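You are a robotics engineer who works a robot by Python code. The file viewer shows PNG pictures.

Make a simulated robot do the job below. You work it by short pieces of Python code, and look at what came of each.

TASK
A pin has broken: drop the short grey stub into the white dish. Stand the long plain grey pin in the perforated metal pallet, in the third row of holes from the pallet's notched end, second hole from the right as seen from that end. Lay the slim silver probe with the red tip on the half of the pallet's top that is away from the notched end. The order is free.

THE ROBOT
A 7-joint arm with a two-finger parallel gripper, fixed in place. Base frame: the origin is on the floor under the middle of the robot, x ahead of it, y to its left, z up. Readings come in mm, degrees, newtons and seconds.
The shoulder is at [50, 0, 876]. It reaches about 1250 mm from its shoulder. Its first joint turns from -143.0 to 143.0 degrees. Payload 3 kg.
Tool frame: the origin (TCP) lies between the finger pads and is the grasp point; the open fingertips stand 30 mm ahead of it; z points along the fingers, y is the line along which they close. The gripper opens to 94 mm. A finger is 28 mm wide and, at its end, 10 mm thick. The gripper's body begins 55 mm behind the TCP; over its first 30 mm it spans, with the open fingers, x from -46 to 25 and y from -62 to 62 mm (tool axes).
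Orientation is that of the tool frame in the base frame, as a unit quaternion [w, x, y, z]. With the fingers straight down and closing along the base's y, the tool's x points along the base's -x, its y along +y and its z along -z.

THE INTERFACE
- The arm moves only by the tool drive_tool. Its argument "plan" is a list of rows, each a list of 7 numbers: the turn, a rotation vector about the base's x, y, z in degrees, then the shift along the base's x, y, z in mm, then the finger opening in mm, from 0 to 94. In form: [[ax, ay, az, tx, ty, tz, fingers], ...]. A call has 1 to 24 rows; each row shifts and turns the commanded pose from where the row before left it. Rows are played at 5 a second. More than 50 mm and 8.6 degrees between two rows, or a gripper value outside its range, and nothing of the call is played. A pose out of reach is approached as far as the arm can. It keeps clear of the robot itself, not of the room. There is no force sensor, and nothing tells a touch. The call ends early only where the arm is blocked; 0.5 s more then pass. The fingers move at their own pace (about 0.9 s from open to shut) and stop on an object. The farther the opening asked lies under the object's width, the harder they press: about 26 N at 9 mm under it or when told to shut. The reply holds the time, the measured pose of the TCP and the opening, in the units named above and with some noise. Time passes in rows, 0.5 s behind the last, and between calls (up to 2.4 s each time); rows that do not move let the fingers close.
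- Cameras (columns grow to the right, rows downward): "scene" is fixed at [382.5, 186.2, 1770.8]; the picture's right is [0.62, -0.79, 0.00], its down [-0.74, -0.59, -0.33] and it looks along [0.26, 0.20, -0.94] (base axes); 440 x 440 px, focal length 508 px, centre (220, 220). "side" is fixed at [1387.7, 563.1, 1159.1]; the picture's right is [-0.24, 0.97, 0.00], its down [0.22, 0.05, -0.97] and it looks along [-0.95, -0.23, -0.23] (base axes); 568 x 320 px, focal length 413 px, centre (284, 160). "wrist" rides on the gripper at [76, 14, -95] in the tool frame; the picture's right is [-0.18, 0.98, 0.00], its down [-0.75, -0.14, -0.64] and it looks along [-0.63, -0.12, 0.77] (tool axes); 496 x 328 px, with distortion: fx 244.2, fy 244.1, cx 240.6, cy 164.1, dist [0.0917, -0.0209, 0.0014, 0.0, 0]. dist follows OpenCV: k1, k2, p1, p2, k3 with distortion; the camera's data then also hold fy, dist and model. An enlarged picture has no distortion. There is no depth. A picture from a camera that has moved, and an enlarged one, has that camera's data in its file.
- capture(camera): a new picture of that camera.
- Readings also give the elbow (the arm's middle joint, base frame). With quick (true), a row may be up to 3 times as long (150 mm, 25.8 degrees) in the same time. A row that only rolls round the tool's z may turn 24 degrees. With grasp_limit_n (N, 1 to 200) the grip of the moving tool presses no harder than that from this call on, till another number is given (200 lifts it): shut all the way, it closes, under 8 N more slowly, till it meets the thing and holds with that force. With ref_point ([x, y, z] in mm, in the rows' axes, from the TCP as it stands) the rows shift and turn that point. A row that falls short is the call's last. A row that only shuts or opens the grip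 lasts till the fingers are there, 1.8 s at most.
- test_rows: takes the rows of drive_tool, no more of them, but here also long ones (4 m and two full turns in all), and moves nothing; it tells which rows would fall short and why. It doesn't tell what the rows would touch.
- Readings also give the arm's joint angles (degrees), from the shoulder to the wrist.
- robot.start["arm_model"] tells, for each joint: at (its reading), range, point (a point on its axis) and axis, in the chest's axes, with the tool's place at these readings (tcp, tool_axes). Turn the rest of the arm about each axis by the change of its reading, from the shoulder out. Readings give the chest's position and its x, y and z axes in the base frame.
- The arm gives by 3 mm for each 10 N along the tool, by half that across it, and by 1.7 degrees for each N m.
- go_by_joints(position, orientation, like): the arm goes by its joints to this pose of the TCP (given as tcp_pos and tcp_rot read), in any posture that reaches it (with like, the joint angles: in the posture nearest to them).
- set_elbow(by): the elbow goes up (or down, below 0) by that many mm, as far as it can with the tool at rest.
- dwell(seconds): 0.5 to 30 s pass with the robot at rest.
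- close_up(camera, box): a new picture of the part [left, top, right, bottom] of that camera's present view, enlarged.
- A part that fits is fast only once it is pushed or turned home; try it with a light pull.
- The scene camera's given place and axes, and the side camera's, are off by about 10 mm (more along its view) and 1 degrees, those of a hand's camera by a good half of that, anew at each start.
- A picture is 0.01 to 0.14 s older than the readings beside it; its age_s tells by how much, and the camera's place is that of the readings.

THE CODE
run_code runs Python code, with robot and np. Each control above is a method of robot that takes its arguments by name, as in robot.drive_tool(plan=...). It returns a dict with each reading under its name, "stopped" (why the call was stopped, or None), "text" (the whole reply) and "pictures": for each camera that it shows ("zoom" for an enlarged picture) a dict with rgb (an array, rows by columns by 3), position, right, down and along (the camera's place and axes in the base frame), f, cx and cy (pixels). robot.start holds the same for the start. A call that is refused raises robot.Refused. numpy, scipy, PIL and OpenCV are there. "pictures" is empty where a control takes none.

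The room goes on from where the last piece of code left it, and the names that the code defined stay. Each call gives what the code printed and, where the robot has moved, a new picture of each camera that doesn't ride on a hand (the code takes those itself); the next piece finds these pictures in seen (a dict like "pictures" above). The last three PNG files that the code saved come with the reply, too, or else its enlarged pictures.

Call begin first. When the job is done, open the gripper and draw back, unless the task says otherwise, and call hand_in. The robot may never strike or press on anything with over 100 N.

Request:
begin()

```text
The code runs in /workdir/runs/start0.
clock: 0.0
tcp_pos: [610.9, 125.3, 1145.1]
tcp_rot: [0.0, 0.0, 1.0, 0.0]
grip_width: 93.9
joint angles: [-8.7, 6.9, -2.9, 18.8, 5.5, 28.0, 10.2]
elbow: [356.3, 80.4, 1472.5]
chest position: [-0.5, -0.2, 960.0]
chest axes: [[1.0, 0.0004, -0.0001], [-0.0004, 1.0, 0.0], [0.0001, 0.0, 1.0]]
at 0 s; pictures: scene, side
```

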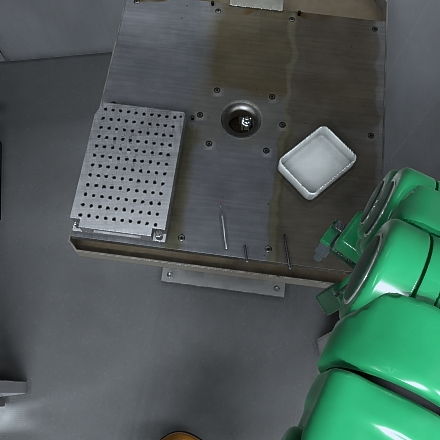

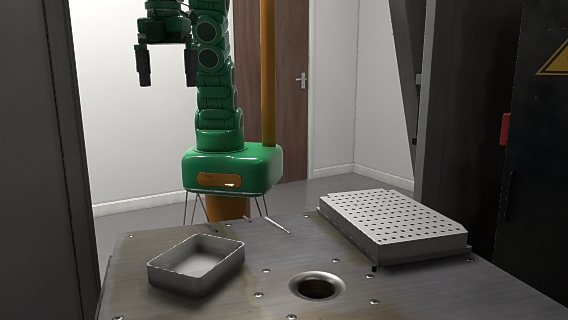

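```python
import json
from PIL import Image
s=robot.start
print({k:(v if k not in('pictures',) else {c:{kk:(vv if kk!='rgb' else vv.shape) for kk,vv in p.items()} for c,p in v.items()}) for k,v in s.items()})
r=robot.close_up(camera='scene',box=[195,185,315,305]); Image.fromarray(r['pictures']['zoom']['rgb']).save('a.png'); print(r['text'], r['pictures']['zoom']['rgb'].shape)
r=robot.close_up(camera='scene',box=[55,95,205,245]); Image.fromarray(r['pictures']['zoom']['rgb']).save('b.png')
r=robot.close_up(camera='side',box=[160,160,320,260]); Image.fromarray(r['pictures']['zoom']['rgb']).save('c.png')
```

```text
{'stopped': None, 'text': 'clock: 0.0\ntcp_pos: [610.9, 125.3, 1145.1]\ntcp_rot: [0.0, 0.0, 1.0, 0.0]\ngrip_width: 93.9\njoint angles: [-8.7, 6.9, -2.9, 18.8, 5.5, 28.0, 10.2]\nelbow: [356.3, 80.4, 1472.5]\nchest position: [-0.5, -0.2, 960.0]\nchest axes: [[1.0, 0.0004, -0.0001], [-0.0004, 1.0, 0.0], [0.0001, 0.0, 1.0]]', 'clock': 0.0, 'tcp_pos': [610.9, 125.3, 1145.1], 'tcp_rot': [0.0, 0.0, 1.0, 0.0], 'grip_width': 93.9, 'joint angles': [-8.7, 6.9, -2.9, 18.8, 5.5, 28.0, 10.2], 'elbow': [356.3, 80.4, 1472.5], 'chest position': [-0.5, -0.2, 960.0], 'chest axes': [[1.0, 0.0004, -0.0001], [-0.0004, 1.0, 0.0], [0.0001, 0.0, 1.0]], 'pictures': {'scene': {'position': array([ 382.5,  186.2, 1770.8]), 'right': array([ 0.6195, -0.785 ,  0.    ]), 'down': array([-0.7416, -0.5853, -0.3276]), 'along': array([ 0.2572,  0.203 , -0.9448]), 'f': 507.8, 'cx': 220.0, 'cy': 220.0, 'age_s': 0.086, 'rgb': (440, 440, 3)}, 'wrist': {'position': array([ 534.7,  138.2, 1240.6]), 'right': array([ 0.184 ,  0.983 , -0.0012]), 'down': array([ 0.7532, -0.1402,  0.6427]), 'along': array([ 0.6315, -0.1191, -0.7662]), 'f': 244.2, 'cx': 240.6, 'cy': 164.1, 'fy': 244.1, 'dist': array([ 0.0917, -0.0209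,  0.0014,  0.    ,  0.    ]), 'model': 'radial', 'age_s': 0.033, 'rgb': (328, 496, 3)}, 'side': {'position': array([1387.7,  563.1, 1159.1]), 'right': array([-0.2375,  0.9714,  0.    ]), 'down': array([ 0.2197,  0.0537, -0.9741]), 'along': array([-0.9462, -0.2314, -0.2262]), 'f': 413.2, 'cx': 284.0, 'cy': 160.0, 'age_s': 0.052, 'rgb': (320, 568, 3)}}, 'arm_model': {'at': [-8.68, 6.94, -2.94, 18.78, 5.52, 28.0, 10.17], 'range': [[-141.0, 141.0], [-24.0, 37.0], [-36.0, 36.0], [-17.0, 37.0], [-164.0, 164.0], [-39.0, 39.0], [-172.0, 172.0]], 'point': [[49.9, 0.0, -84.8], [79.1, 4.4, 160.9], [135.9, 17.3, 313.7], [359.3, 79.3, 513.0], [439.4, 93.7, 504.5], [611.6, 124.7, 379.3], [611.6, 124.7, 319.3]], 'axis': [[0.0001, 0.0, -1.0], [-0.4525, 2.9657, 0.0001], [1.848, 0.282, -0.711], [-0.7442, 3.9115, -0.3829], [0.9788, 0.176, -0.1045], [-0.5309, 2.9526, -0.0001], [0.0001, 0.0, -1.0]], 'slides': [False, False, False, False, False, False, False], 'tcp': [611.6, 124.7, 184.3], 'tool_axes': [[-1.0, -0.0005, -0.0001], [-0.0005, 1.0, 0.0], [0.0001, 0.0, -1.0]]}}
3.67 times; it has an f, cx and cy of its own (440, 440, 3)
at 0 s; pictures: a.png, b.png, c.png
```

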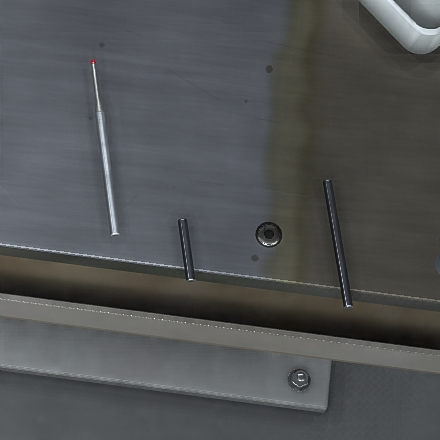

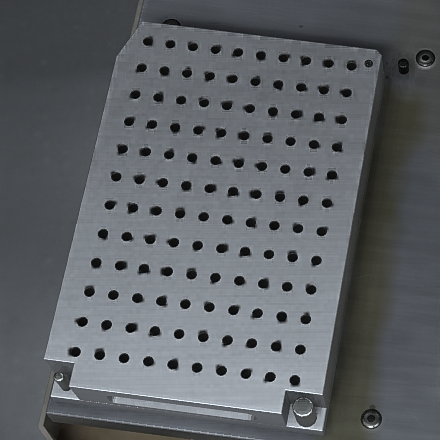

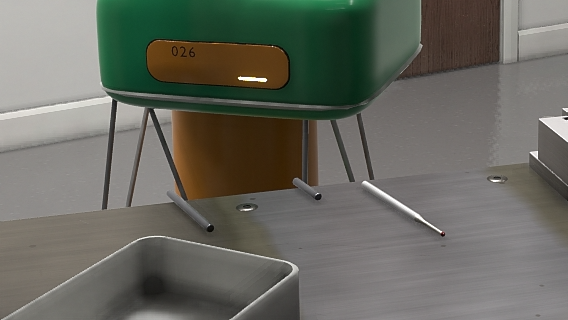

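```python
import cv2
from scipy.spatial.transform import Rotation as Rot
def ray(p,u,v):
    if 'dist' in p and p.get('dist') is not None:
        K=np.array([[p['f'],0,p['cx']],[0,p.get('fy',p['f']),p['cy']],[0,0,1]])
        x,y=cv2.undistortPoints(np.array([[[u,v]]],float),K,np.array(p['dist'],float))[0,0]
    else:
        x=(u-p['cx'])/p['f']; y=(v-p['cy'])/p['f']
    d=np.array(p['along'])+x*np.array(p['right'])+y*np.array(p['down'])
    return np.array(p['position'],float),d/np.linalg.norm(d)
def tri(rs):
    A=np.zeros((3,3));b=np.zeros(3)
    for o,d in rs:
        M=np.eye(3)-np.outer(d,d);A+=M;b+=M@o
    X=np.linalg.solve(A,b)
    return X,[round(float(np.linalg.norm(np.cross(X-o,d))),2) for o,d in rs]
def onz(p,u,v,z):
    o,d=ray(p,u,v); return o+d*(z-o[2])/d[2]
def proj(p,X):
    q=np.array(X,float)-p['position']; x=q@p['right']/(q@p['along']); y=q@p['down']/(q@p['along'])
    if p.get('dist') is not None:
        k1,k2,p1,p2,k3=p['dist']; r2=x*x+y*y; s=1+k1*r2+k2*r2*r2
        x,y=x*s+2*p1*x*y+p2*(r2+2*x*x), y*s+p1*(r2+2*y*y)+2*p2*x*y
    return np.array([p['cx']+p['f']*x,p['cy']+p.get('fy',p['f'])*y])
def zoom(cam,box,name=None):
    p=robot.close_up(camera=cam,box=box)['pictures']['zoom']
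    if name: Image.fromarray(p['rgb']).save(name)
    return p
np.set_printoptions(precision=2,suppress=True,linewidth=160)
A=zoom('scene',[195,185,315,305]); C=zoom('side',[160,160,320,260])
for n,a,c in [('probe tip',(93,62),(443,234)),('probe end',(115,234),(365,184)),('stub far',(182,220),(317,196)),('stub near',(191,279),(295,181)),('pin far',(327,181),(210,228)),('pin near',(348,305),(170,194)),('bolt',(268,234),(247,207))]:
    print(n,tri([ray(A,*a),ray(C,*c)]))
D=zoom('side',[310,170,490,280],'a.png')
E=zoom('scene',[60,195,180,265],'b.png')
w=robot.capture(camera='wrist')['pictures']['wrist']; Image.fromarray(w['rgb']).save('c.png')
```

```text
probe tip (array([665.69, 402.9 , 844.38]), [5.07, 5.07])
probe end (array([598.3 , 334.9 , 844.61]), [5.28, 5.28])
stub far (array([626.11, 311.69, 844.59]), [6.01, 6.01])
stub near (array([604.07, 289.07, 844.51]), [5.96, 5.96])
pin far (array([690.5 , 265.25, 843.92]), [6.19, 6.19])
pin near (array([643.7 , 217.97, 843.36]), [6.21, 6.21])
bolt (array([648.7, 272.6, 841.9]), [6.05, 6.05])
at 0 s; pictures: a.png, b.png, c.png
```

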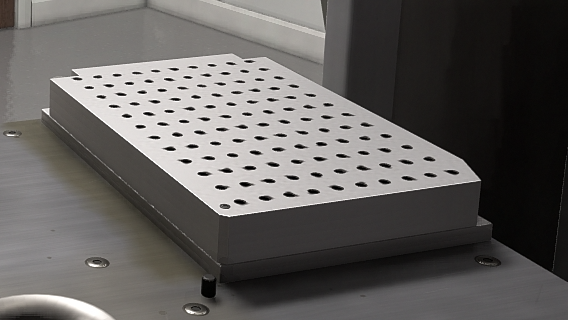

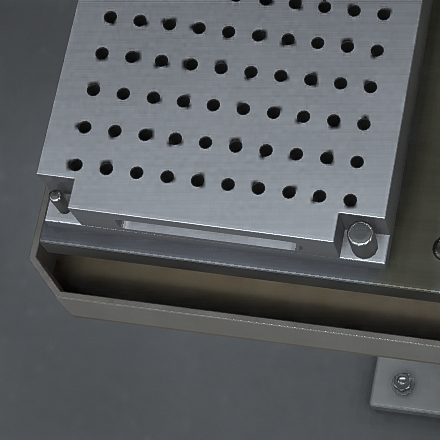

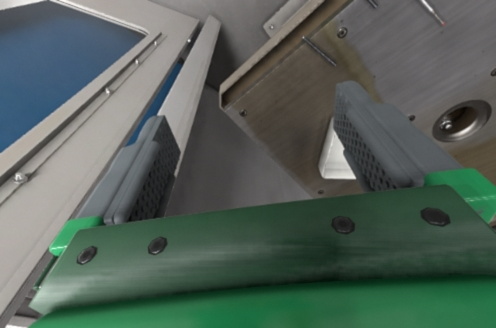

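```python
S=robot.start['pictures']['scene']; SD=robot.start['pictures']['side']
B=zoom('scene',[55,95,205,245])
for n,a,c in [('pal far right',(380,50),(220,215)),('pal near right',(327,393),(51,80)),('pal cham1',(140,22),(458,159)),('pal cham2',(118,57),(458,159)),('pal chamX',(140,22),(480,180))]:
    print(n,tri([ray(B,*a),ray(D,*c)]))
for n,uv in [('edge l',(75,237)),('edge r',(345,272)),('far r',(385,20)),('drain',(241,118)),('left edge',(103,90))]:
    print(n,onz(S,*uv,842))
for uv in [(323,126),(356,158),(310,200),(278,165)]:
    print('dish',onz(S,*uv,875))
Image.fromarray(S['rgb']).resize((1100,1100),Image.LANCZOS).save('a.png')
Image.fromarray(SD['rgb']).resize((1420,800),Image.LANCZOS).save('b.png')
Image.fromarray(w['rgb']).resize((1240,820),Image.LANCZOS).save('c.png')
```

```text
pal far right (array([759.7 , 568.42, 882.62]), [5.34, 5.34])
pal near right (array([550.27, 440.56, 881.82]), [3.16, 3.16])
pal cham1 (array([669.95, 703.37, 894.01]), [6.24, 6.24])
pal cham2 (array([644.46, 705.99, 883.15]), [3.7, 3.7])
pal chamX (array([674.13, 713.43, 882.35]), [3.59, 3.59])
edge l [436.41 582.26 842.  ]
edge r [699.35 138.57 842.  ]
far r [1237.07  389.38  842.  ]
drain [838.75 490.63 842.  ]
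left edge [710.81 761.98 842.  ]
dish [909.49 340.32 875.  ]
dish [891.05 249.78 875.  ]
dish [763.36 269.76 875.  ]
dish [784.71 360.31 875.  ]
at 0 s; pictures: a.png, b.png, c.png
```

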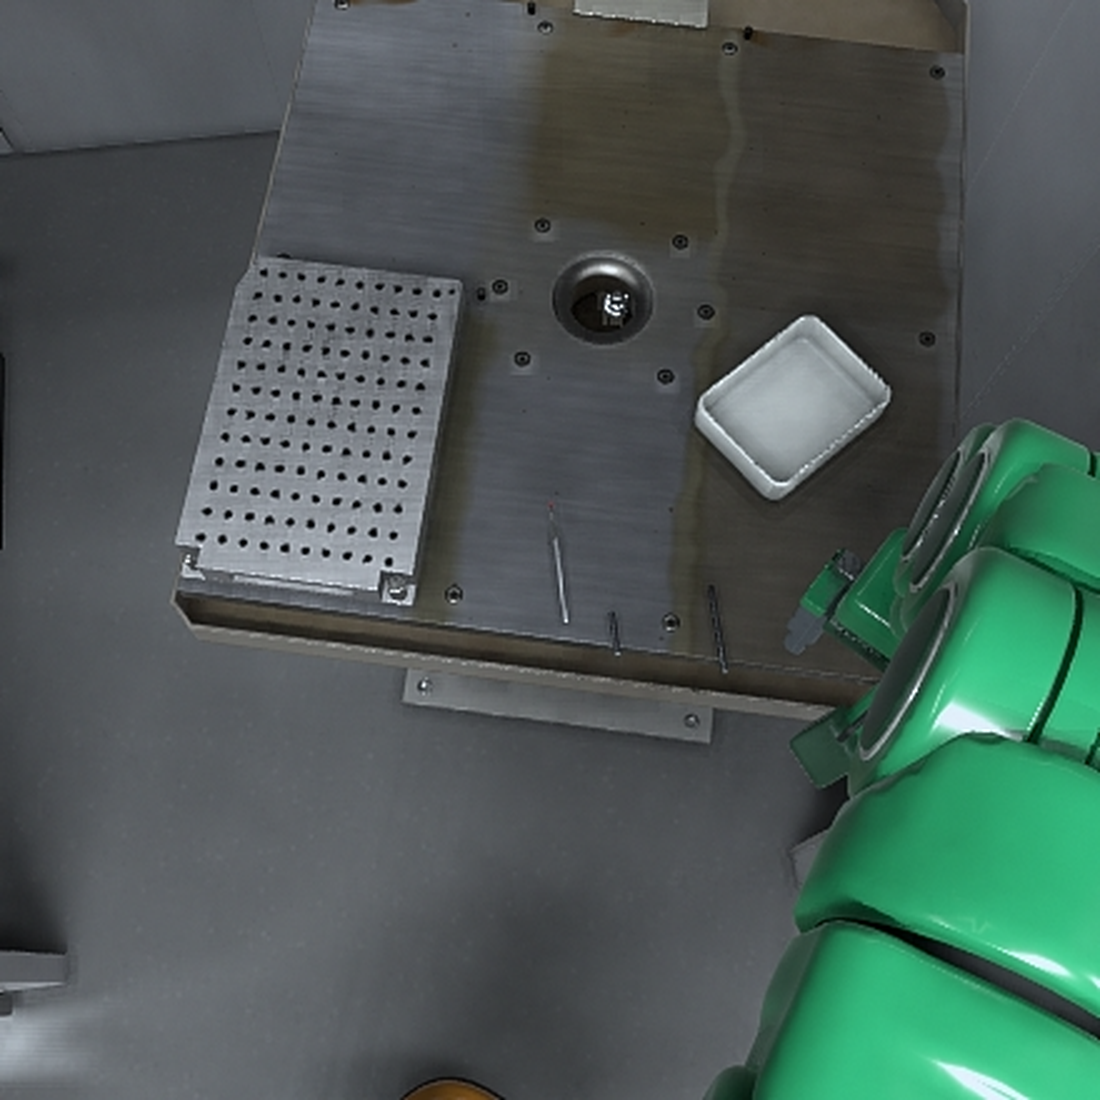

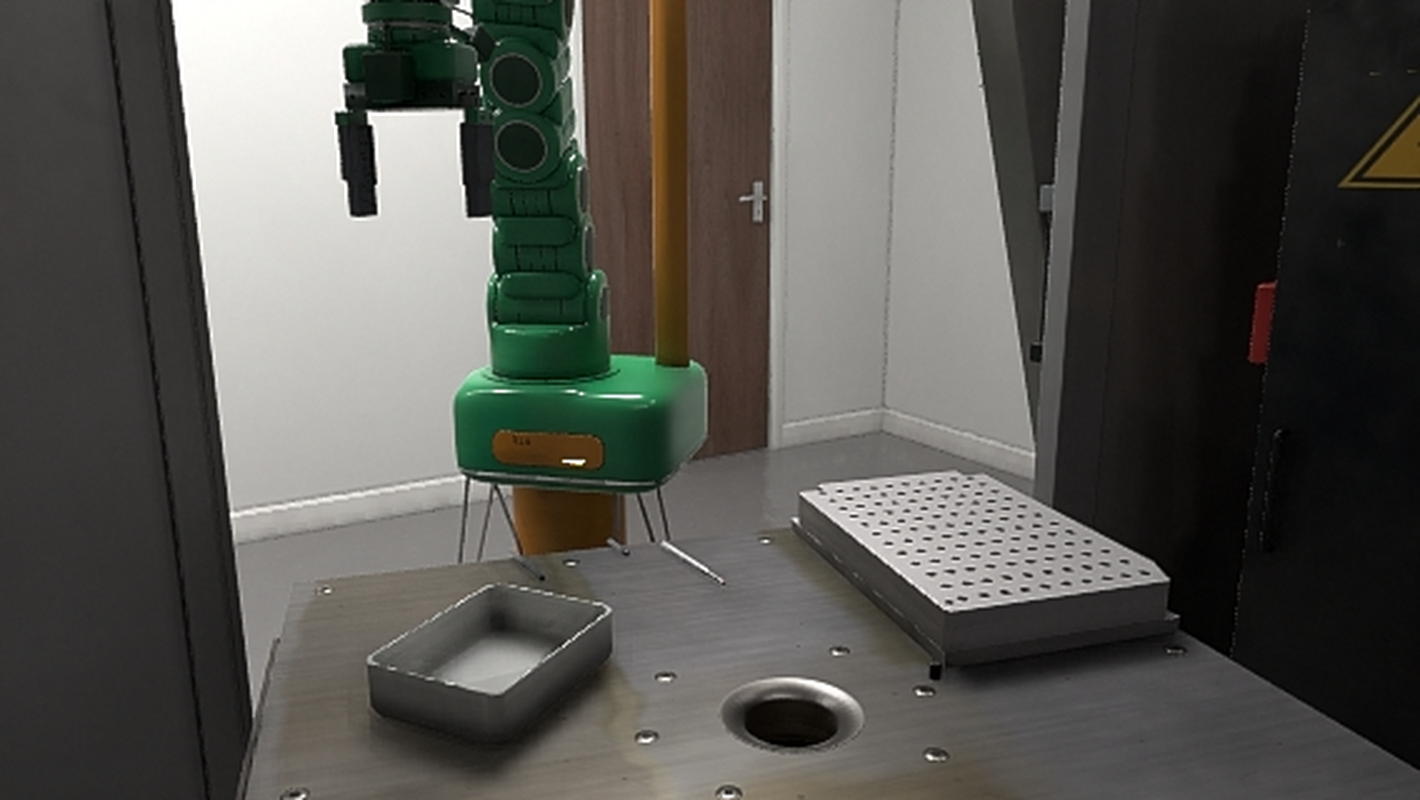

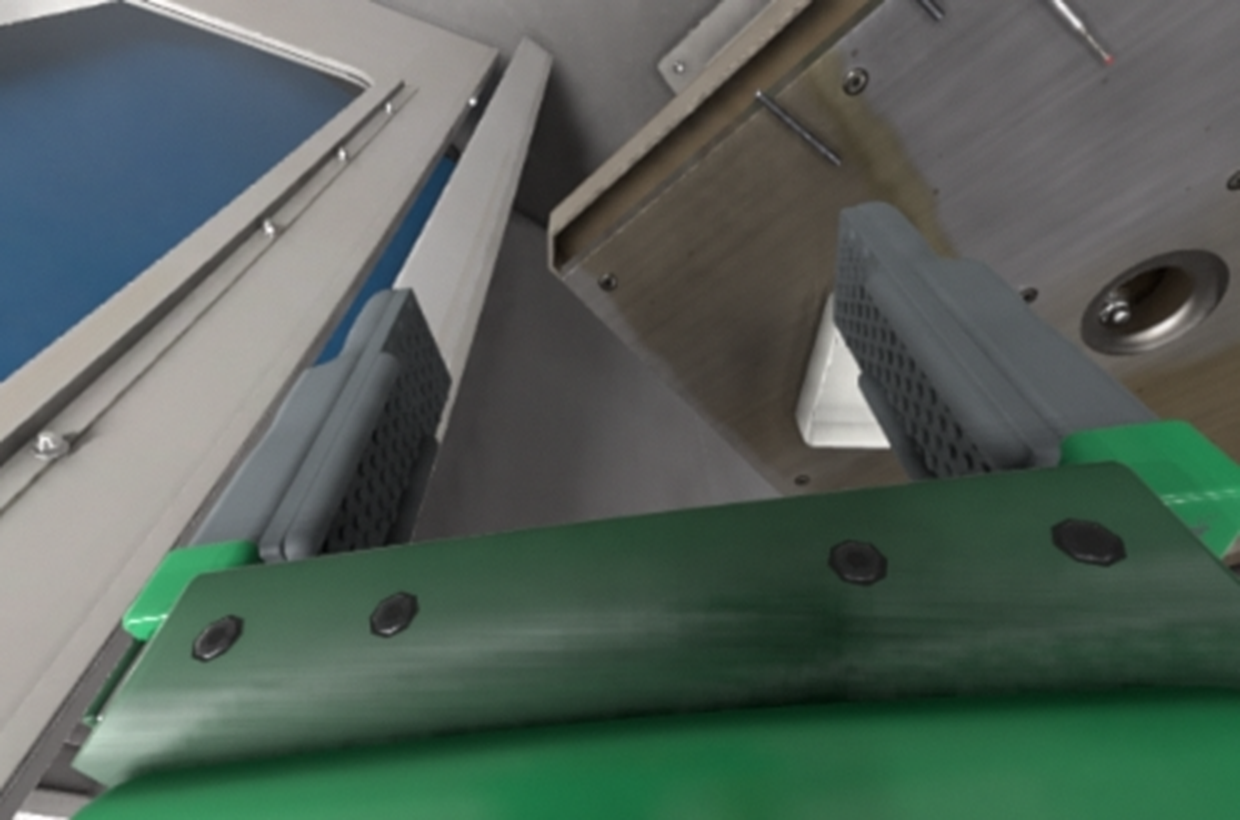

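```python
def q2R(q): return Rot.from_quat([q[1],q[2],q[3],q[0]])
def R2q(R):
    q=R.as_quat(); return [q[3],q[0],q[1],q[2]]
R0=q2R([0,0,1,0])
def ori(yaw,tilt=0):
    # yaw about base z from the start pose; tilt>0 : fingers lean away from the camera side (camera goes low); <0 camera on top
    return Rot.from_euler('z',yaw,degrees=True)*Rot.from_euler('y',-tilt,degrees=True)*R0
cmd={'p':np.array([611.2,125.0,1144.7]),'R':R0,'g':94.0}
last={}
def rows_to(p,R,g,step=30,astep=6,frm=None):
    frm=frm or cmd
    dp=np.array(p,float)-frm['p']; rv=(R*frm['R'].inv()).as_rotvec(degrees=True)
    n=int(max(1,np.ceil(np.linalg.norm(dp)/step),np.ceil(np.linalg.norm(rv)/astep)))
    return [list(map(float,np.r_[rv/n,dp/n,g])) for i in range(n)]
def show(r):
    e=(q2R(r['tcp_rot'])*cmd['R'].inv()).as_rotvec(degrees=True)
    print('t',r['clock'],'tcp',r['tcp_pos'],'err',np.array(r['tcp_pos'])-cmd['p'],'rot err',e,'grip',r['grip_width'],'J',r['joint angles'],'stopped',r['stopped'])
def move(p=None,R=None,g=None,step=30,astep=6,hold=0,quiet=False,**kw):
    global last
    p=cmd['p'] if p is None else np.array(p,float); R=cmd['R'] if R is None else R; g=cmd['g'] if g is None else g
    rows=rows_to(p,R,g,step,astep)+[[0,0,0,0,0,0,float(g)]]*hold
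    for i in range(0,len(rows),24):
        r=robot.drive_tool(plan=rows[i:i+24],**kw); last=r
        if r['stopped']:
            print('STOPPED',r['text']); cmd.update(p=np.array(r['tcp_pos']),R=q2R(r['tcp_rot']),g=g); raise RuntimeError('stopped')
    cmd.update(p=p.copy(),R=R,g=g)
    if not quiet: show(r)
    return r
def test(p,R,frm=None):
    frm=frm or cmd
    dp=np.array(p,float)-frm['p']; rv=(R*frm['R'].inv()).as_rotvec(degrees=True)
    return robot.test_rows(plan=[list(map(float,np.r_[rv,dp,cmd['g']]))])['text']
print(ori(45,30).as_matrix())
print(test([640,290,1020],ori(45)))
move([640,290,1020],ori(45))
r=robot.capture(camera='wrist'); print(r['text']); w=r['pictures']['wrist']; Image.fromarray(w['rgb']).resize((992,656),Image.LANCZOS).save('a.png')
```

```text
[[-0.61 -0.71  0.35]
 [-0.61  0.71  0.35]
 [-0.5   0.   -0.87]]
every row is in reach
t 2.1 tcp [640.3, 289.5, 1018.3] err [ 0.3 -0.5 -1.7] rot err [-0.24  0.27  0.03] grip 93.9 J [-23.1, 12.0, -2.5, 17.8, 4.2, 24.4, -20.3] stopped None
taken
at 2 s; pictures: scene, side, a.png
```

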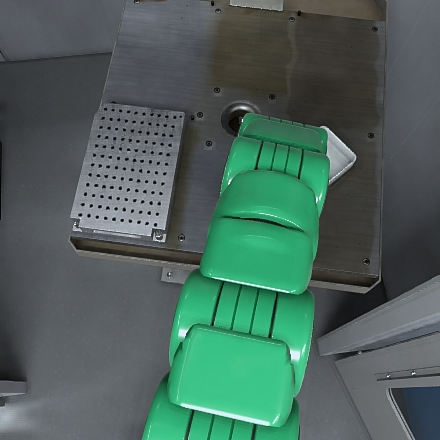

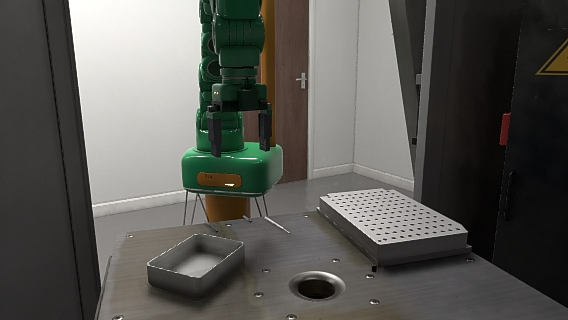

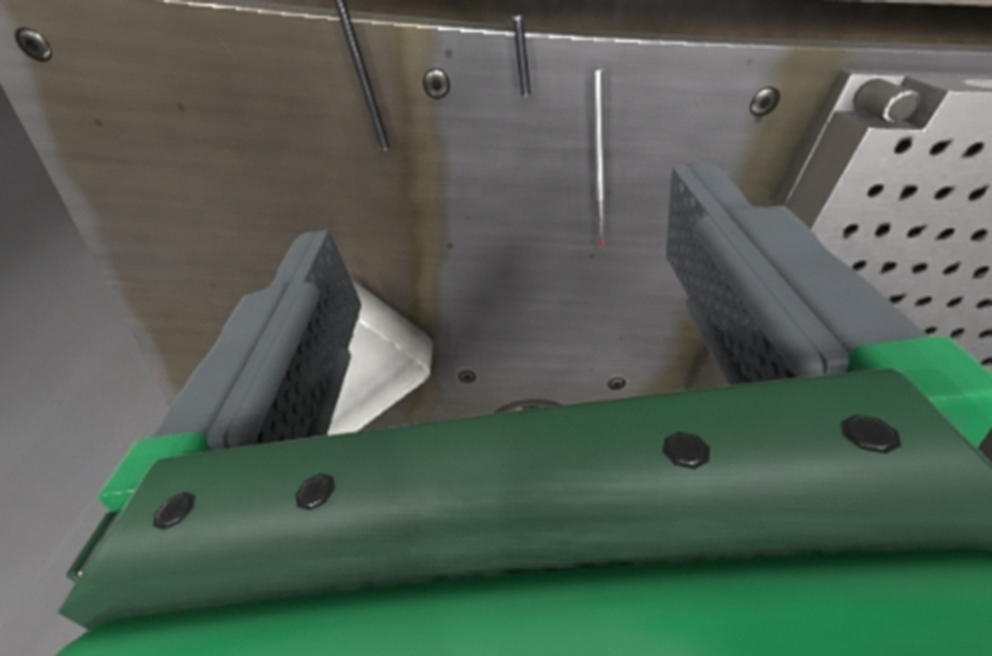

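```python
zoom('wrist',[300,60,460,200],'a.png')
zoom('wrist',[150,0,330,130],'b.png')
zoom('side',[190,70,300,170],'c.png')
for i in range(6):
    r=robot.dwell(seconds=0.5); print(r['tcp_pos'],r['tcp_rot'],r['grip_width'])
for i in range(4):
    r=robot.capture(camera='wrist'); p=r['pictures']['wrist']; print(r.keys(), p['position'],p['along']*1000)
```

```text
[640.2, 289.7, 1018.4] [-0.003, -0.384, 0.923, 0.0] 93.9
[640.2, 289.6, 1018.4] [-0.003, -0.384, 0.923, 0.0] 93.9
[640.2, 289.6, 1018.3] [-0.003, -0.384, 0.923, 0.0] 93.9
[640.2, 289.6, 1018.4] [-0.003, -0.384, 0.923, 0.0] 93.9
[640.2, 289.6, 1018.4] [-0.003, -0.384, 0.923, 0.0] 93.9
[640.2, 289.6, 1018.3] [-0.003, -0.384, 0.923, 0.0] 93.9
dict_keys(['stopped', 'text', 'taken', 'pictures']) [ 575.6  245.5 1114.5] [ 526.1  361.5 -769.8]
dict_keys(['stopped', 'text', 'taken', 'pictures']) [ 575.6  245.5 1114.5] [ 526.1  361.5 -769.8]
dict_keys(['stopped', 'text', 'taken', 'pictures']) [ 575.6  245.5 1114.5] [ 526.1  361.5 -769.8]
dict_keys(['stopped', 'text', 'taken', 'pictures']) [ 575.6  245.5 1114.5] [ 526.1  361.5 -769.8]
at 5 s; pictures: scene, side, a.png, b.png, c.png
```

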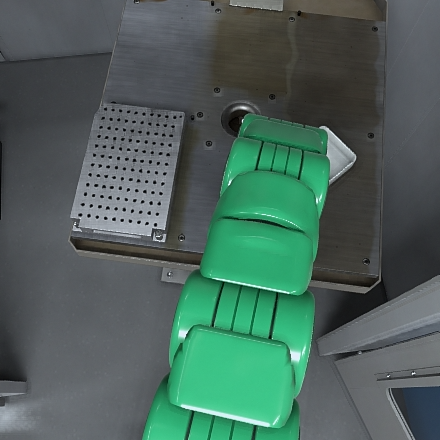

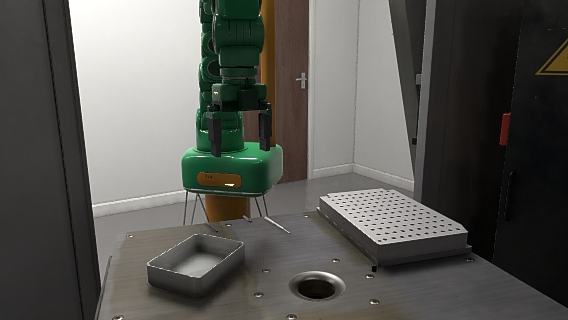

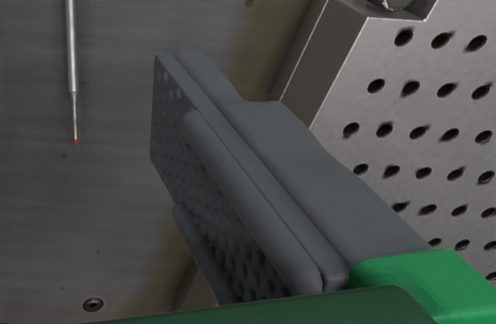

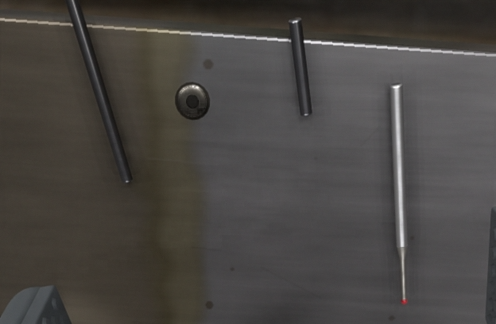

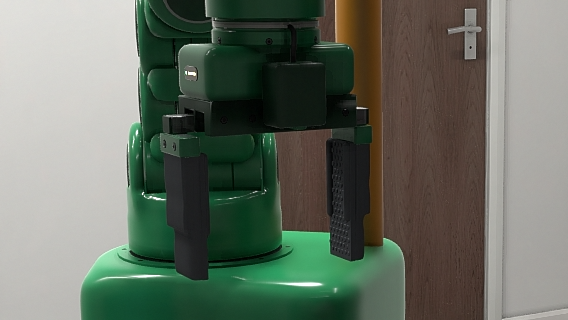

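```python
import time
views=[]
def grab(tag,tiles=None):
    r=robot.dwell(seconds=0.5)
    full=robot.capture(camera='wrist')['pictures']['wrist']
    tiles=tiles or [[x,y,x+166,y+110] for y in (0,105) for x in (0,165,330)]
    zs=[zoom('wrist',b) for b in tiles]
    v=dict(tag=tag,full=full,z=zs,tcp=np.array(r['tcp_pos']),q=r['tcp_rot']); views.append(v); return v
def mosaic(v,name):
    Image.fromarray(np.vstack([np.hstack([z['rgb'] for z in v['z'][:3]]),np.hstack([z['rgb'] for z in v['z'][3:6]])])).save(name)
t=time.time()
v=grab('pins0'); mosaic(v,'a.png'); print(time.time()-t, {k:(x if k!='rgb' else x.shape) for k,x in v['z'][0].items()})
print(test([540,490,1020],ori(35)))
move([540,490,1020],ori(35))
v=grab('pal0'); mosaic(v,'b.png')
```

```text
3.597797393798828 {'position': array([ 575.5,  245.4, 1114.6]), 'right': array([-0.57,  0.82,  0.  ]), 'down': array([0.63, 0.44, 0.64]), 'along': array([ 0.53,  0.36, -0.77]), 'f': 740.1, 'cx': 699.1, 'cy': 479.1, 'age_s': 0.033, 'rgb': (324, 496, 3)}
every row is in reach
t 7.6 tcp [540.4, 490.5, 1021.0] err [0.4 0.5 1. ] rot err [ 0.25 -0.04  0.28] grip 93.9 J [-32.6, 13.5, -9.4, 14.9, 14.5, 26.1, 6.9] stopped None
at 8 s; pictures: scene, side, a.png, b.png
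```

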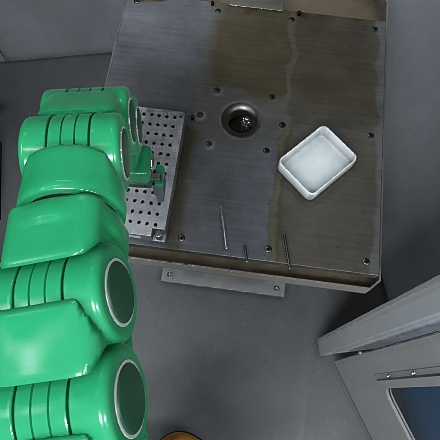

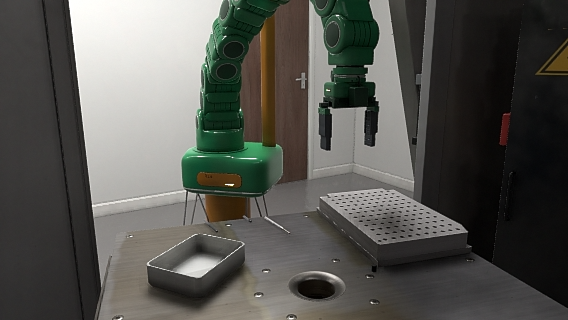

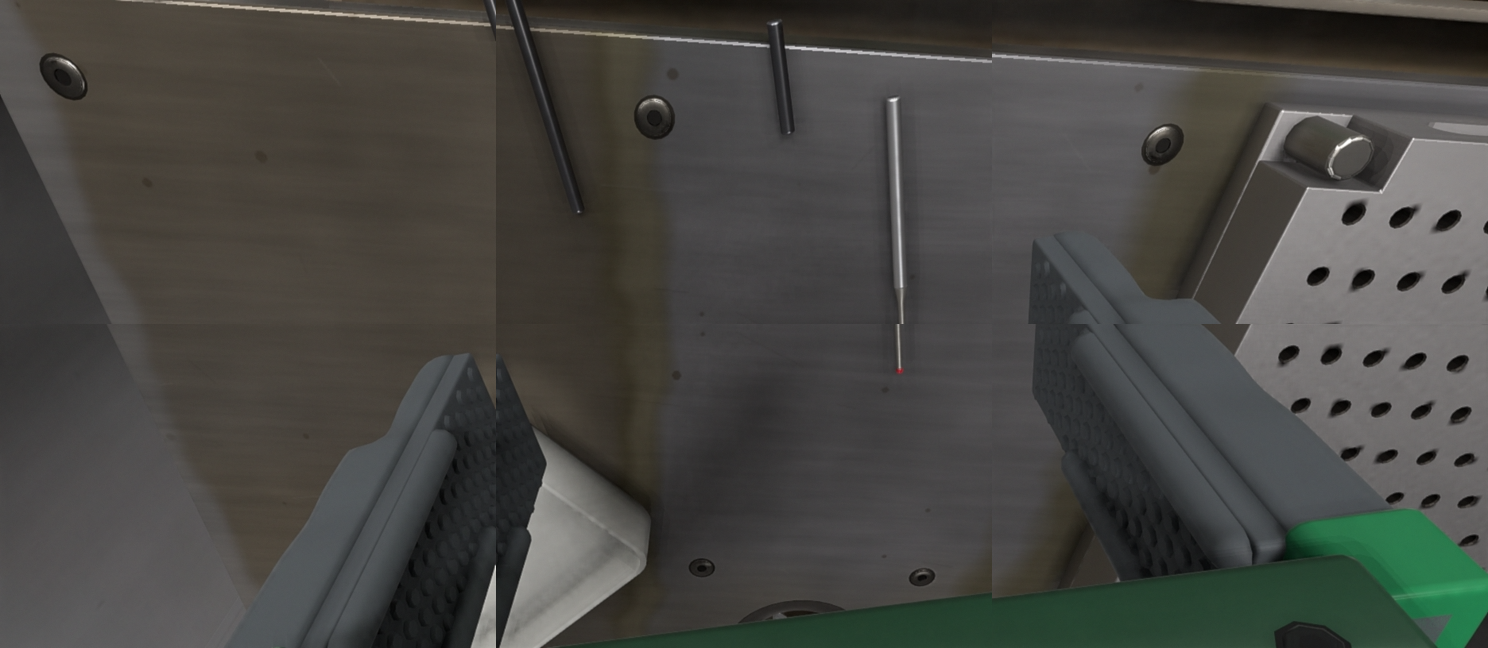

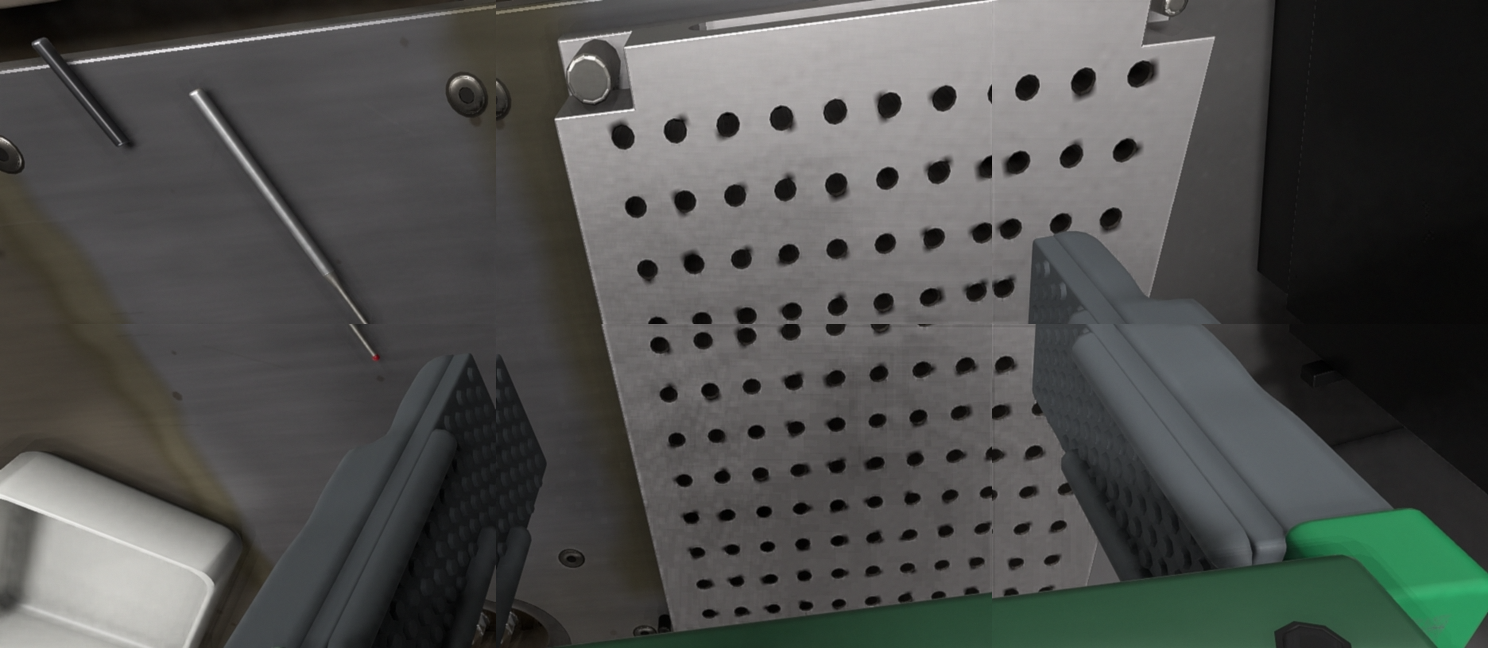

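```python
poses=[([560,490,970],ori(35,0)),([560,500,1000],ori(70,-15)),([580,500,980],ori(80,25)),([540,490,1000],ori(0,-15)),([570,480,1020],ori(-45,-15)),([570,470,1020],ori(-100,-20))]
frm=dict(cmd)
for i,(p,R) in enumerate(poses):
    tx=test(p,R); print(tx)
    if not tx.startswith('every'): break
    move(p,R); v=grab('pal%d'%(i+1))
ims=[v['full']['rgb'] for v in views[2:]]
while len(ims)<6: ims.append(ims[0]*0)
Image.fromarray(np.vstack([np.hstack(ims[:3]),np.hstack(ims[3:6])])).save('a.png')
```

```text
every row is in reach
t 9.0 tcp [560.1, 489.6, 970.4] err [ 0.1 -0.4  0.4] rot err [0.22 0.07 0.28] grip 93.9 J [-31.9, 14.9, -9.3, 15.2, 14.0, 24.4, 6.0] stopped None
every row is in reach
t 11.3 tcp [561.4, 499.2, 999.9] err [ 1.4 -0.8 -0.1] rot err [ 0.09  0.2  -0.24] grip 93.9 J [-28.8, 19.0, -11.9, 7.0, 7.5, 35.6, -21.0] stopped None
every row is in reach
t 13.7 tcp [580.7, 500.3, 979.7] err [ 0.7  0.3 -0.3] rot err [-0.15  0.14  0.06] grip 93.9 J [-38.3, 12.4, 1.3, 20.8, 21.8, 14.4, -57.5] stopped None
every row is in reach
t 17.7 tcp [540.1, 489.6, 1000.1] err [ 0.1 -0.4  0.1] rot err [ 0.13 -0.18  0.1 ] grip 93.9 J [-25.8, 16.5, -10.4, 11.2, 23.2, 31.8, 40.3] stopped None
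every row is in reach
t 20.2 tcp [569.9, 478.9, 1018.7] err [-0.1 -1.1 -1.3] rot err [-0.39  0.21  0.1 ] grip 93.9 J [-26.3, 14.8, -7.5, 13.6, 25.6, 27.8, 77.8] stopped None
every row is in reach
t 23.1 tcp [570.2, 469.9, 1019.7] err [ 0.2 -0.1 -0.3] rot err [0.05 0.18 0.06] grip 93.9 J [-26.6, 10.9, -8.9, 19.9, 35.1, 18.5, 120.8] stopped None
at 24 s; pictures: scene, side, a.png
```

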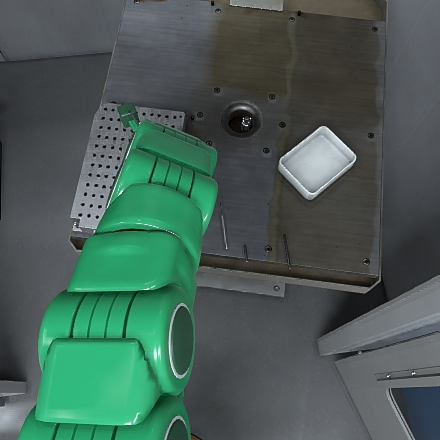

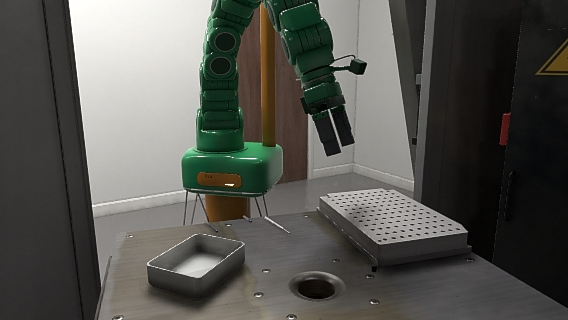

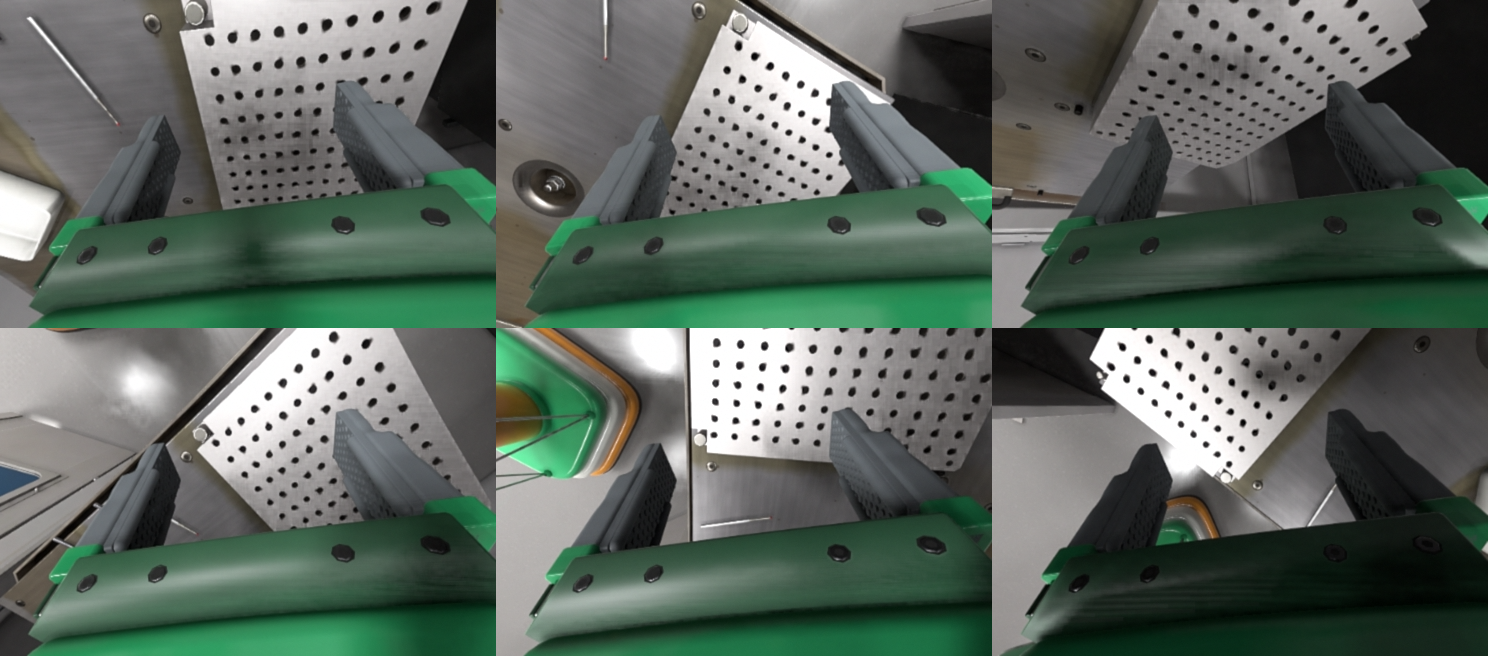

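```python
from scipy.optimize import least_squares
from scipy import ndimage as ndi
v=views[1]
h00=onz(v['z'][1],622-496,136,882); h09=onz(v['z'][2],1140-992,73,882); h20=onz(v['z'][1],647-496,269,882); h110=onz(v['z'][4],710-496,613-324,882)
print(h00,h09,h20,h110,np.linalg.norm(h09-h00)/9,np.linalg.norm(h20-h00)/2,np.linalg.norm(h110-h00)/11)
def blobs(p):
    g=cv2.cvtColor(p['rgb'],cv2.COLOR_RGB2GRAY).astype(np.float32)
    bg=cv2.morphologyEx(g,cv2.MORPH_CLOSE,cv2.getStructuringElement(cv2.MORPH_ELLIPSE,(55,55)))
    m=(g<0.33*bg)&(bg>70)
    m=ndi.binary_fill_holes(m)
    out=[]
    cs,_=cv2.findContours(m.astype(np.uint8),cv2.RETR_EXTERNAL,cv2.CHAIN_APPROX_NONE)
    for c in cs:
        if len(c)<14: continue
        x,y,w_,h_=cv2.boundingRect(c)
        if x<2 or y<2 or x+w_>g.shape[1]-2 or y+h_>g.shape[0]-2: continue
        a=cv2.contourArea(c)
        if a<30 or a>2000: continue
        (cx,cy),(a1,a2),an=cv2.fitEllipse(c)
        if abs(a/(np.pi*a1*a2/4)-1)>0.06 or a1/a2<0.35: continue
        out.append((cx,cy,a1,a2))
    return out
for v in views[1:]:
    v['b']=[blobs(z) for z in v['z']]
    print(v['tag'],[len(b) for b in v['b']])
ey=(h09-h00)/9; ex=(h110-h00)/11
for v in views[1:]:
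    res=[]
    for z,bs in zip(v['z'],v['b']):
        for b in bs:
            X=onz(z,b[0],b[1],882); ij=np.linalg.solve(np.c_[ex[:2],ey[:2]],(X-h00)[:2]); 
            if -0.5<ij[0]<11.5 and -0.5<ij[1]<9.5: res.append(ij-np.round(ij))
    res=np.array(res); print(v['tag'],len(res),np.median(res,0),res.std(0))
```

```text
[536.92 455.77 882.  ] [464.54 576.43 882.  ] [572.52 477.26 882.  ] [714.69 563.15 882.  ] 15.633780565572067 20.794846327146495 18.880296060993466
pal0 [0, 25, 9, 0, 43, 3]
pal1 [0, 17, 11, 0, 36, 5]
pal2 [0, 13, 1, 0, 46, 2]
pal3 [4, 19, 10, 1, 4, 0]
pal4 [0, 14, 12, 0, 23, 6]
pal5 [0, 27, 24, 0, 4, 2]
pal6 [8, 34, 1, 0, 5, 0]
pal0 80 [ 0.02 -0.01] [0.27 0.02]
pal1 69 [ 0.13 -0.05] [0.31 0.02]
pal2 62 [ 0.18 -0.16] [0.24 0.01]
pal3 38 [ 0.17 -0.38] [0.27 0.04]
pal4 55 [0.26 0.11] [0.36 0.01]
pal5 54 [-0.12 -0.08] [0.27 0.01]
pal6 40 [-0.2   0.47] [0.15 0.01]
at 24 s; pictures: none, as the robot has not moved
```

```python
ex=(h110-h00)/10
def fix(p,he):
    # apply hand-eye correction (in camera axes) to a wrist picture dict
    M=np.c_[p['right'],p['down'],p['along']]; M=Rot.from_matrix(M).as_matrix()
    M2=M@Rot.from_rotvec(he[3:6],degrees=True).as_matrix()
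    q=dict(p); q['position']=p['position']+M@he[:3]; q['right'],q['down'],q['along']=M2.T
    return q
obs=[]
for vi,v in enumerate(views):
    if 'b' not in v: continue
    L=[]
    for z,bs in zip(v['z'],v['b']):
        for b in bs:
            X=onz(z,b[0],b[1],882); ij=np.linalg.solve(np.c_[ex[:2],ey[:2]],(X-h00)[:2]); L.append((z,b,ij))
    fr=np.array([l[2] for l in L]); off=np.angle(np.exp(2j*np.pi*fr).mean(0))/2/np.pi
    idx=np.round(fr-off); print(v['tag'],off,idx.min(0),idx.max(0),(fr-off-idx).std(0))
    for l,i in zip(L,idx):
        if 0<=i[0]<=11 and 0<=i[1]<=9 and np.abs(l[2]-off-i).max()<0.25: obs.append((vi,l[0],l[1],i))
def hole(g,i,j):
    c,s_=np.cos(np.radians(g[3])),np.sin(np.radians(g[3]))
    return np.array([g[0]+c*g[4]*i-s_*g[5]*j,g[1]+s_*g[4]*i+c*g[5]*j,g[2]])
def resid(x):
    he,g=x[:6],x[6:12]; out=[]; cache={}
    for vi,z,b,i in obs:
        if id(z) not in cache: cache[id(z)]=fix(z,he)
        out.append(proj(cache[id(z)],hole(g,*i))-np.array(b[:2])-0.5*PO)
    return np.concatenate(out)
for PO in (0,1):
    sol=least_squares(resid,np.r_[np.zeros(6),h00,31,20.8,15.6],loss='soft_l1',f_scale=1.0)
    rr=sol.fun.reshape(-1,2); print(sol.x, np.median(np.abs(rr),0))
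    for vi in range(1,len(views)):
        m=np.array([o[0]==vi for o in obs]); print(vi,m.sum(),rr[m].mean(0),rr[m].std(0))
```

```text
pal0 [-0.01 -0.01] [0. 0.] [10.  9.] [0.01 0.02]
pal1 [ 0.01 -0.05] [0. 0.] [8. 9.] [0.02 0.02]
pal2 [-0.1  -0.17] [0. 0.] [8. 9.] [0.01 0.01]
pal3 [-0.09 -0.37] [0. 0.] [8. 9.] [0.04 0.04]
pal4 [0.22 0.11] [0. 0.] [7. 9.] [0.01 0.01]
pal5 [ 0.43 -0.08] [ 0. -1.] [11.  6.] [0.05 0.04]
pal6 [-0.45  0.47] [ 1. -1.] [8. 8.] [0.01 0.01]
[ -1.91   2.09   1.99  -0.09  -1.06   1.28 541.17 454.16 882.48  29.39  20.55  15.52] [1.19 0.79]
1 80 [0.06 0.96] [0.91 1.38]
2 69 [ 0.65 -0.55] [0.98 0.86]
3 62 [0.8  0.67] [0.76 0.74]
4 38 [-0.49  0.02] [1.15 1.73]
5 55 [-1.51 -0.06] [0.87 0.55]
6 56 [-4.92  0.3 ] [2.53 0.68]
7 40 [ 69.44 -15.92] [4.04 2.05]
[ -1.91   2.09   2.05  -0.05  -1.09   1.28 541.15 454.19 882.48  29.38  20.55  15.52] [1.19 0.79]
1 80 [0.04 0.97] [0.9  1.39]
2 69 [ 0.67 -0.56] [0.99 0.86]
3 62 [0.8  0.69] [0.76 0.76]
4 38 [-0.47  0.03] [1.14 1.74]
5 55 [-1.5  -0.06] [0.89 0.54]
6 56 [-4.97  0.29] [2.57 0.66]
7 40 [ 69.36 -15.8 ] [4.02 2.  ]
at 24 s; pictures: none, as the robot has not moved
```

```python
PO=1
obs=[(vi,z,b,(i+np.array([-1,1]) if vi==7 else i)) for vi,z,b,i in obs]
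sol=least_squares(resid,sol.x,loss='soft_l1',f_scale=1.0)
def report():
    rr=sol.fun.reshape(-1,2); print(sol.x, np.median(np.abs(rr),0))
    for vi in range(1,len(views)):
        m=np.array([o[0]==vi for o in obs]); 
        if m.any(): print(vi,m.sum(),rr[m].mean(0),rr[m].std(0))
report()
J=sol.jac; print('sd',np.sqrt(np.diag(np.linalg.inv(J.T@J))))
```

```text
[ -5.06   5.23  -1.05   0.23  -0.43   0.83 543.11 453.   881.65  30.06  20.91  15.87] [0.83 0.7 ]
1 80 [0.27 1.59] [0.83 1.56]
2 69 [ 1.06 -0.83] [0.46 0.8 ]
3 62 [-0.96 -0.79] [0.61 0.54]
4 38 [-0.26 -0.3 ] [0.65 0.59]
5 55 [-0.14 -0.14] [0.52 0.53]
6 56 [0.6  0.94] [1.06 0.55]
7 40 [-1.38  0.12] [0.46 0.5 ]
sd [0.23 0.22 0.21 0.04 0.05 0.04 0.07 0.08 0.24 0.05 0.04 0.03]
at 24 s; pictures: none, as the robot has not moved
```

```python
he=sol.x[:6].copy(); G=sol.x[6:12].copy()
def resid2(x):
    he,g=x[:6],x[6:12]; out=[]; cache={}
    for vi,z,b,i in obs:
        if id(z) not in cache:
            q=fix(z,he); q['f']=z['f']*(1+x[14]/100); cache[id(z)]=q
        X=hole(g,*i); X[2]+=x[12]*i[0]/10+x[13]*i[1]/10
        out.append(proj(cache[id(z)],X)-np.array(b[:2])-0.5)
    return np.concatenate(out)
s2=least_squares(resid2,np.r_[sol.x,0,0,0],loss='soft_l1'); print(s2.x,np.median(np.abs(s2.fun)))
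rr=s2.fun.reshape(-1,2)
for vi in range(1,len(views)):
    m=np.array([o[0]==vi for o in obs]); print(vi,m.sum(),rr[m].mean(0),rr[m].std(0))
# per tile
from collections import defaultdict
dd=defaultdict(list)
for o,r_ in zip(obs,rr): dd[(o[0],[id(z) for z in views[o[0]]['z']].index(id(o[1])))].append(r_)
for k,x in dd.items(): print(k,len(x),np.mean(x,0),np.std(x,0), views[k[0]]['z'][k[1]]['position'],views[k[0]]['z'][k[1]]['along']*1000)
print('target',hole(G,2,1))
```

```text
[ -5.55   5.03  -3.22   0.21  -0.34   0.92 543.06 452.94 881.36  30.04  20.91  15.85  -0.     0.54   1.15] 0.7455280188483755
1 80 [0.26 1.33] [0.71 1.34]
2 69 [ 1.1 -0.7] [0.61 0.93]
3 62 [-0.83 -0.89] [0.63 0.49]
4 38 [-0.3  -0.44] [0.71 0.5 ]
5 55 [-0.05 -0.14] [0.56 0.5 ]
6 56 [0.53 0.86] [1.05 0.47]
7 40 [-1.63  0.14] [0.42 0.49]
(1, 1) 25 [0.41 2.57] [0.58 0.76] [ 468.5  455.9 1115.3] [ 582.9  270.8 -766.1]
(1, 2) 9 [-0.93  3.03] [0.82 0.69] [ 468.5  455.9 1115.3] [ 582.9  270.8 -766.1]
(1, 4) 43 [0.45 0.31] [0.51 0.57] [ 468.5  455.9 1115.3] [ 582.9  270.8 -766.1]
(1, 5) 3 [-0.11  0.36] [0.18 0.09] [ 468.5  455.9 1115.3] [ 582.9  270.8 -766.1]
(2, 1) 17 [1.11 0.15] [0.38 0.66] [ 489.   456.2 1064.9] [ 583.7  271.2 -765.3]
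(2, 2) 11 [0.42 0.25] [0.79 0.57] [ 489.   456.2 1064.9] [ 583.7  271.2 -765.3]
(2, 4) 36 [ 1.25 -1.32] [0.51 0.57] [ 489.   456.2 1064.9] [ 583.7  271.2 -765.3]
(2, 5) 5 [ 1.44 -1.26] [0.26 0.22] [ 489.   456.2 1064.9] [ 583.7  271.2 -765.3]
(3, 1) 13 [-1.17 -0.87] [0.32 0.51] [ 529.   458.7 1111.3] [ 251.5  343.9 -904.7]
(3, 2) 1 [ 2.59 -0.34] [0. 0.] [ 529.   458.7 1111.3] [ 251.5  343.9 -904.7]
(3, 4) 46 [-0.82 -0.93] [0.46 0.47] [ 529.   458.7 1111.3] [ 251.5  343.9 -904.7]
(3, 5) 2 [-0.64 -0.32] [0.02 0.4 ] [ 529.   458.7 1111.3] [ 251.5  343.9 -904.7]
(4, 0) 4 [-0.62 -0.  ] [0.62 0.35] [ 547.2  395.5 1034.5] [ 271.4  860.6 -431. ]
(4, 1) 19 [ 0.13 -0.34] [0.51 0.43] [ 547.2  395.5 1034.5] [ 271.4  860.6 -431. ]
(4, 2) 10 [-0.79 -0.89] [0.5  0.37] [ 547.2  395.5 1034.5] [ 271.4  860.6 -431. ]
(4, 3) 1 [-0.88  0.31] [0. 0.] [ 547.2  395.5 1034.5] [ 271.4  860.6 -431. ]
(4, 4) 4 [-0.69 -0.46] [0.81 0.38] [ 547.2  395.5 1034.5] [ 271.4  860.6 -431. ]
(5, 1) 14 [-0.37  0.26] [0.38 0.39] [ 489.8  502.7 1111.1] [ 413.  -113.2 -903.6]
(5, 2) 12 [ 0.28 -0.24] [0.75 0.44] [ 489.8  502.7 1111.1] [ 413.  -113.2 -903.6]
(5, 4) 23 [-0.03 -0.23] [0.39 0.47] [ 489.8  502.7 1111.1] [ 413.  -113.2 -903.6]
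(5, 5) 6 [ 0.01 -0.55] [0.57 0.28] [ 489.8  502.7 1111.1] [ 413.  -113.2 -903.6]
(6, 1) 27 [-0.24  0.79] [0.52 0.35] [ 544.8  524.2 1129.7] [ 205.3 -376.2 -903.4]
(6, 2) 24 [1.53 0.93] [0.71 0.59] [ 544.8  524.2 1129.7] [ 205.3 -376.2 -903.4]
(6, 4) 4 [-0.23  0.85] [0.47 0.18] [ 544.8  524.2 1129.7] [ 205.3 -376.2 -903.4]
(6, 5) 1 [0.39 1.29] [0. 0.] [ 544.8  524.2 1129.7] [ 205.3 -376.2 -903.4]
(7, 0) 8 [-1.94 -0.13] [0.32 0.3 ] [ 592.   505.7 1134.7] [-178.  -305.3 -935.5]
(7, 1) 29 [-1.57  0.23] [0.39 0.52] [ 592.   505.7 1134.7] [-178.  -305.3 -935.5]
(7, 4) 3 [-1.41 -0.11] [0.44 0.05] [ 592.   505.7 1134.7] [-178.  -305.3 -935.5]
target [571.35 487.68 881.65]
at 24 s; pictures: none, as the robot has not moved
```

```python
p,R=[630,300,960],ori(-135,-15)
print(test([630,300,1000],R))
move([630,300,1000],R); move(p,R)
v=grab('pins1'); mosaic(v,'a.png')
def overlay(p,pts,name=None,col=(255,0,0)):
    im=p['rgb'].copy()
    for X in pts:
        u=proj(p,X)-0.5
        cv2.drawMarker(im,(int(round(u[0])),int(round(u[1]))),col,cv2.MARKER_CROSS,7,1)
    if name: Image.fromarray(im).save(name)
    return im
```

```text
every row is in reach
t 25.5 tcp [631.2, 300.3, 999.5] err [ 1.2  0.3 -0.5] rot err [-0.05 -0.19  0.04] grip 93.9 J [-13.4, 8.9, -12.5, 22.9, 35.8, 16.5, 141.8] stopped None
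t 26.5 tcp [631.5, 300.1, 958.6] err [ 1.5  0.1 -1.4] rot err [-0.01 -0.32  0.18] grip 93.9 J [-14.9, 9.8, -11.8, 23.8, 36.5, 14.5, 139.9] stopped None
at 27 s; pictures: scene, side, a.png
```

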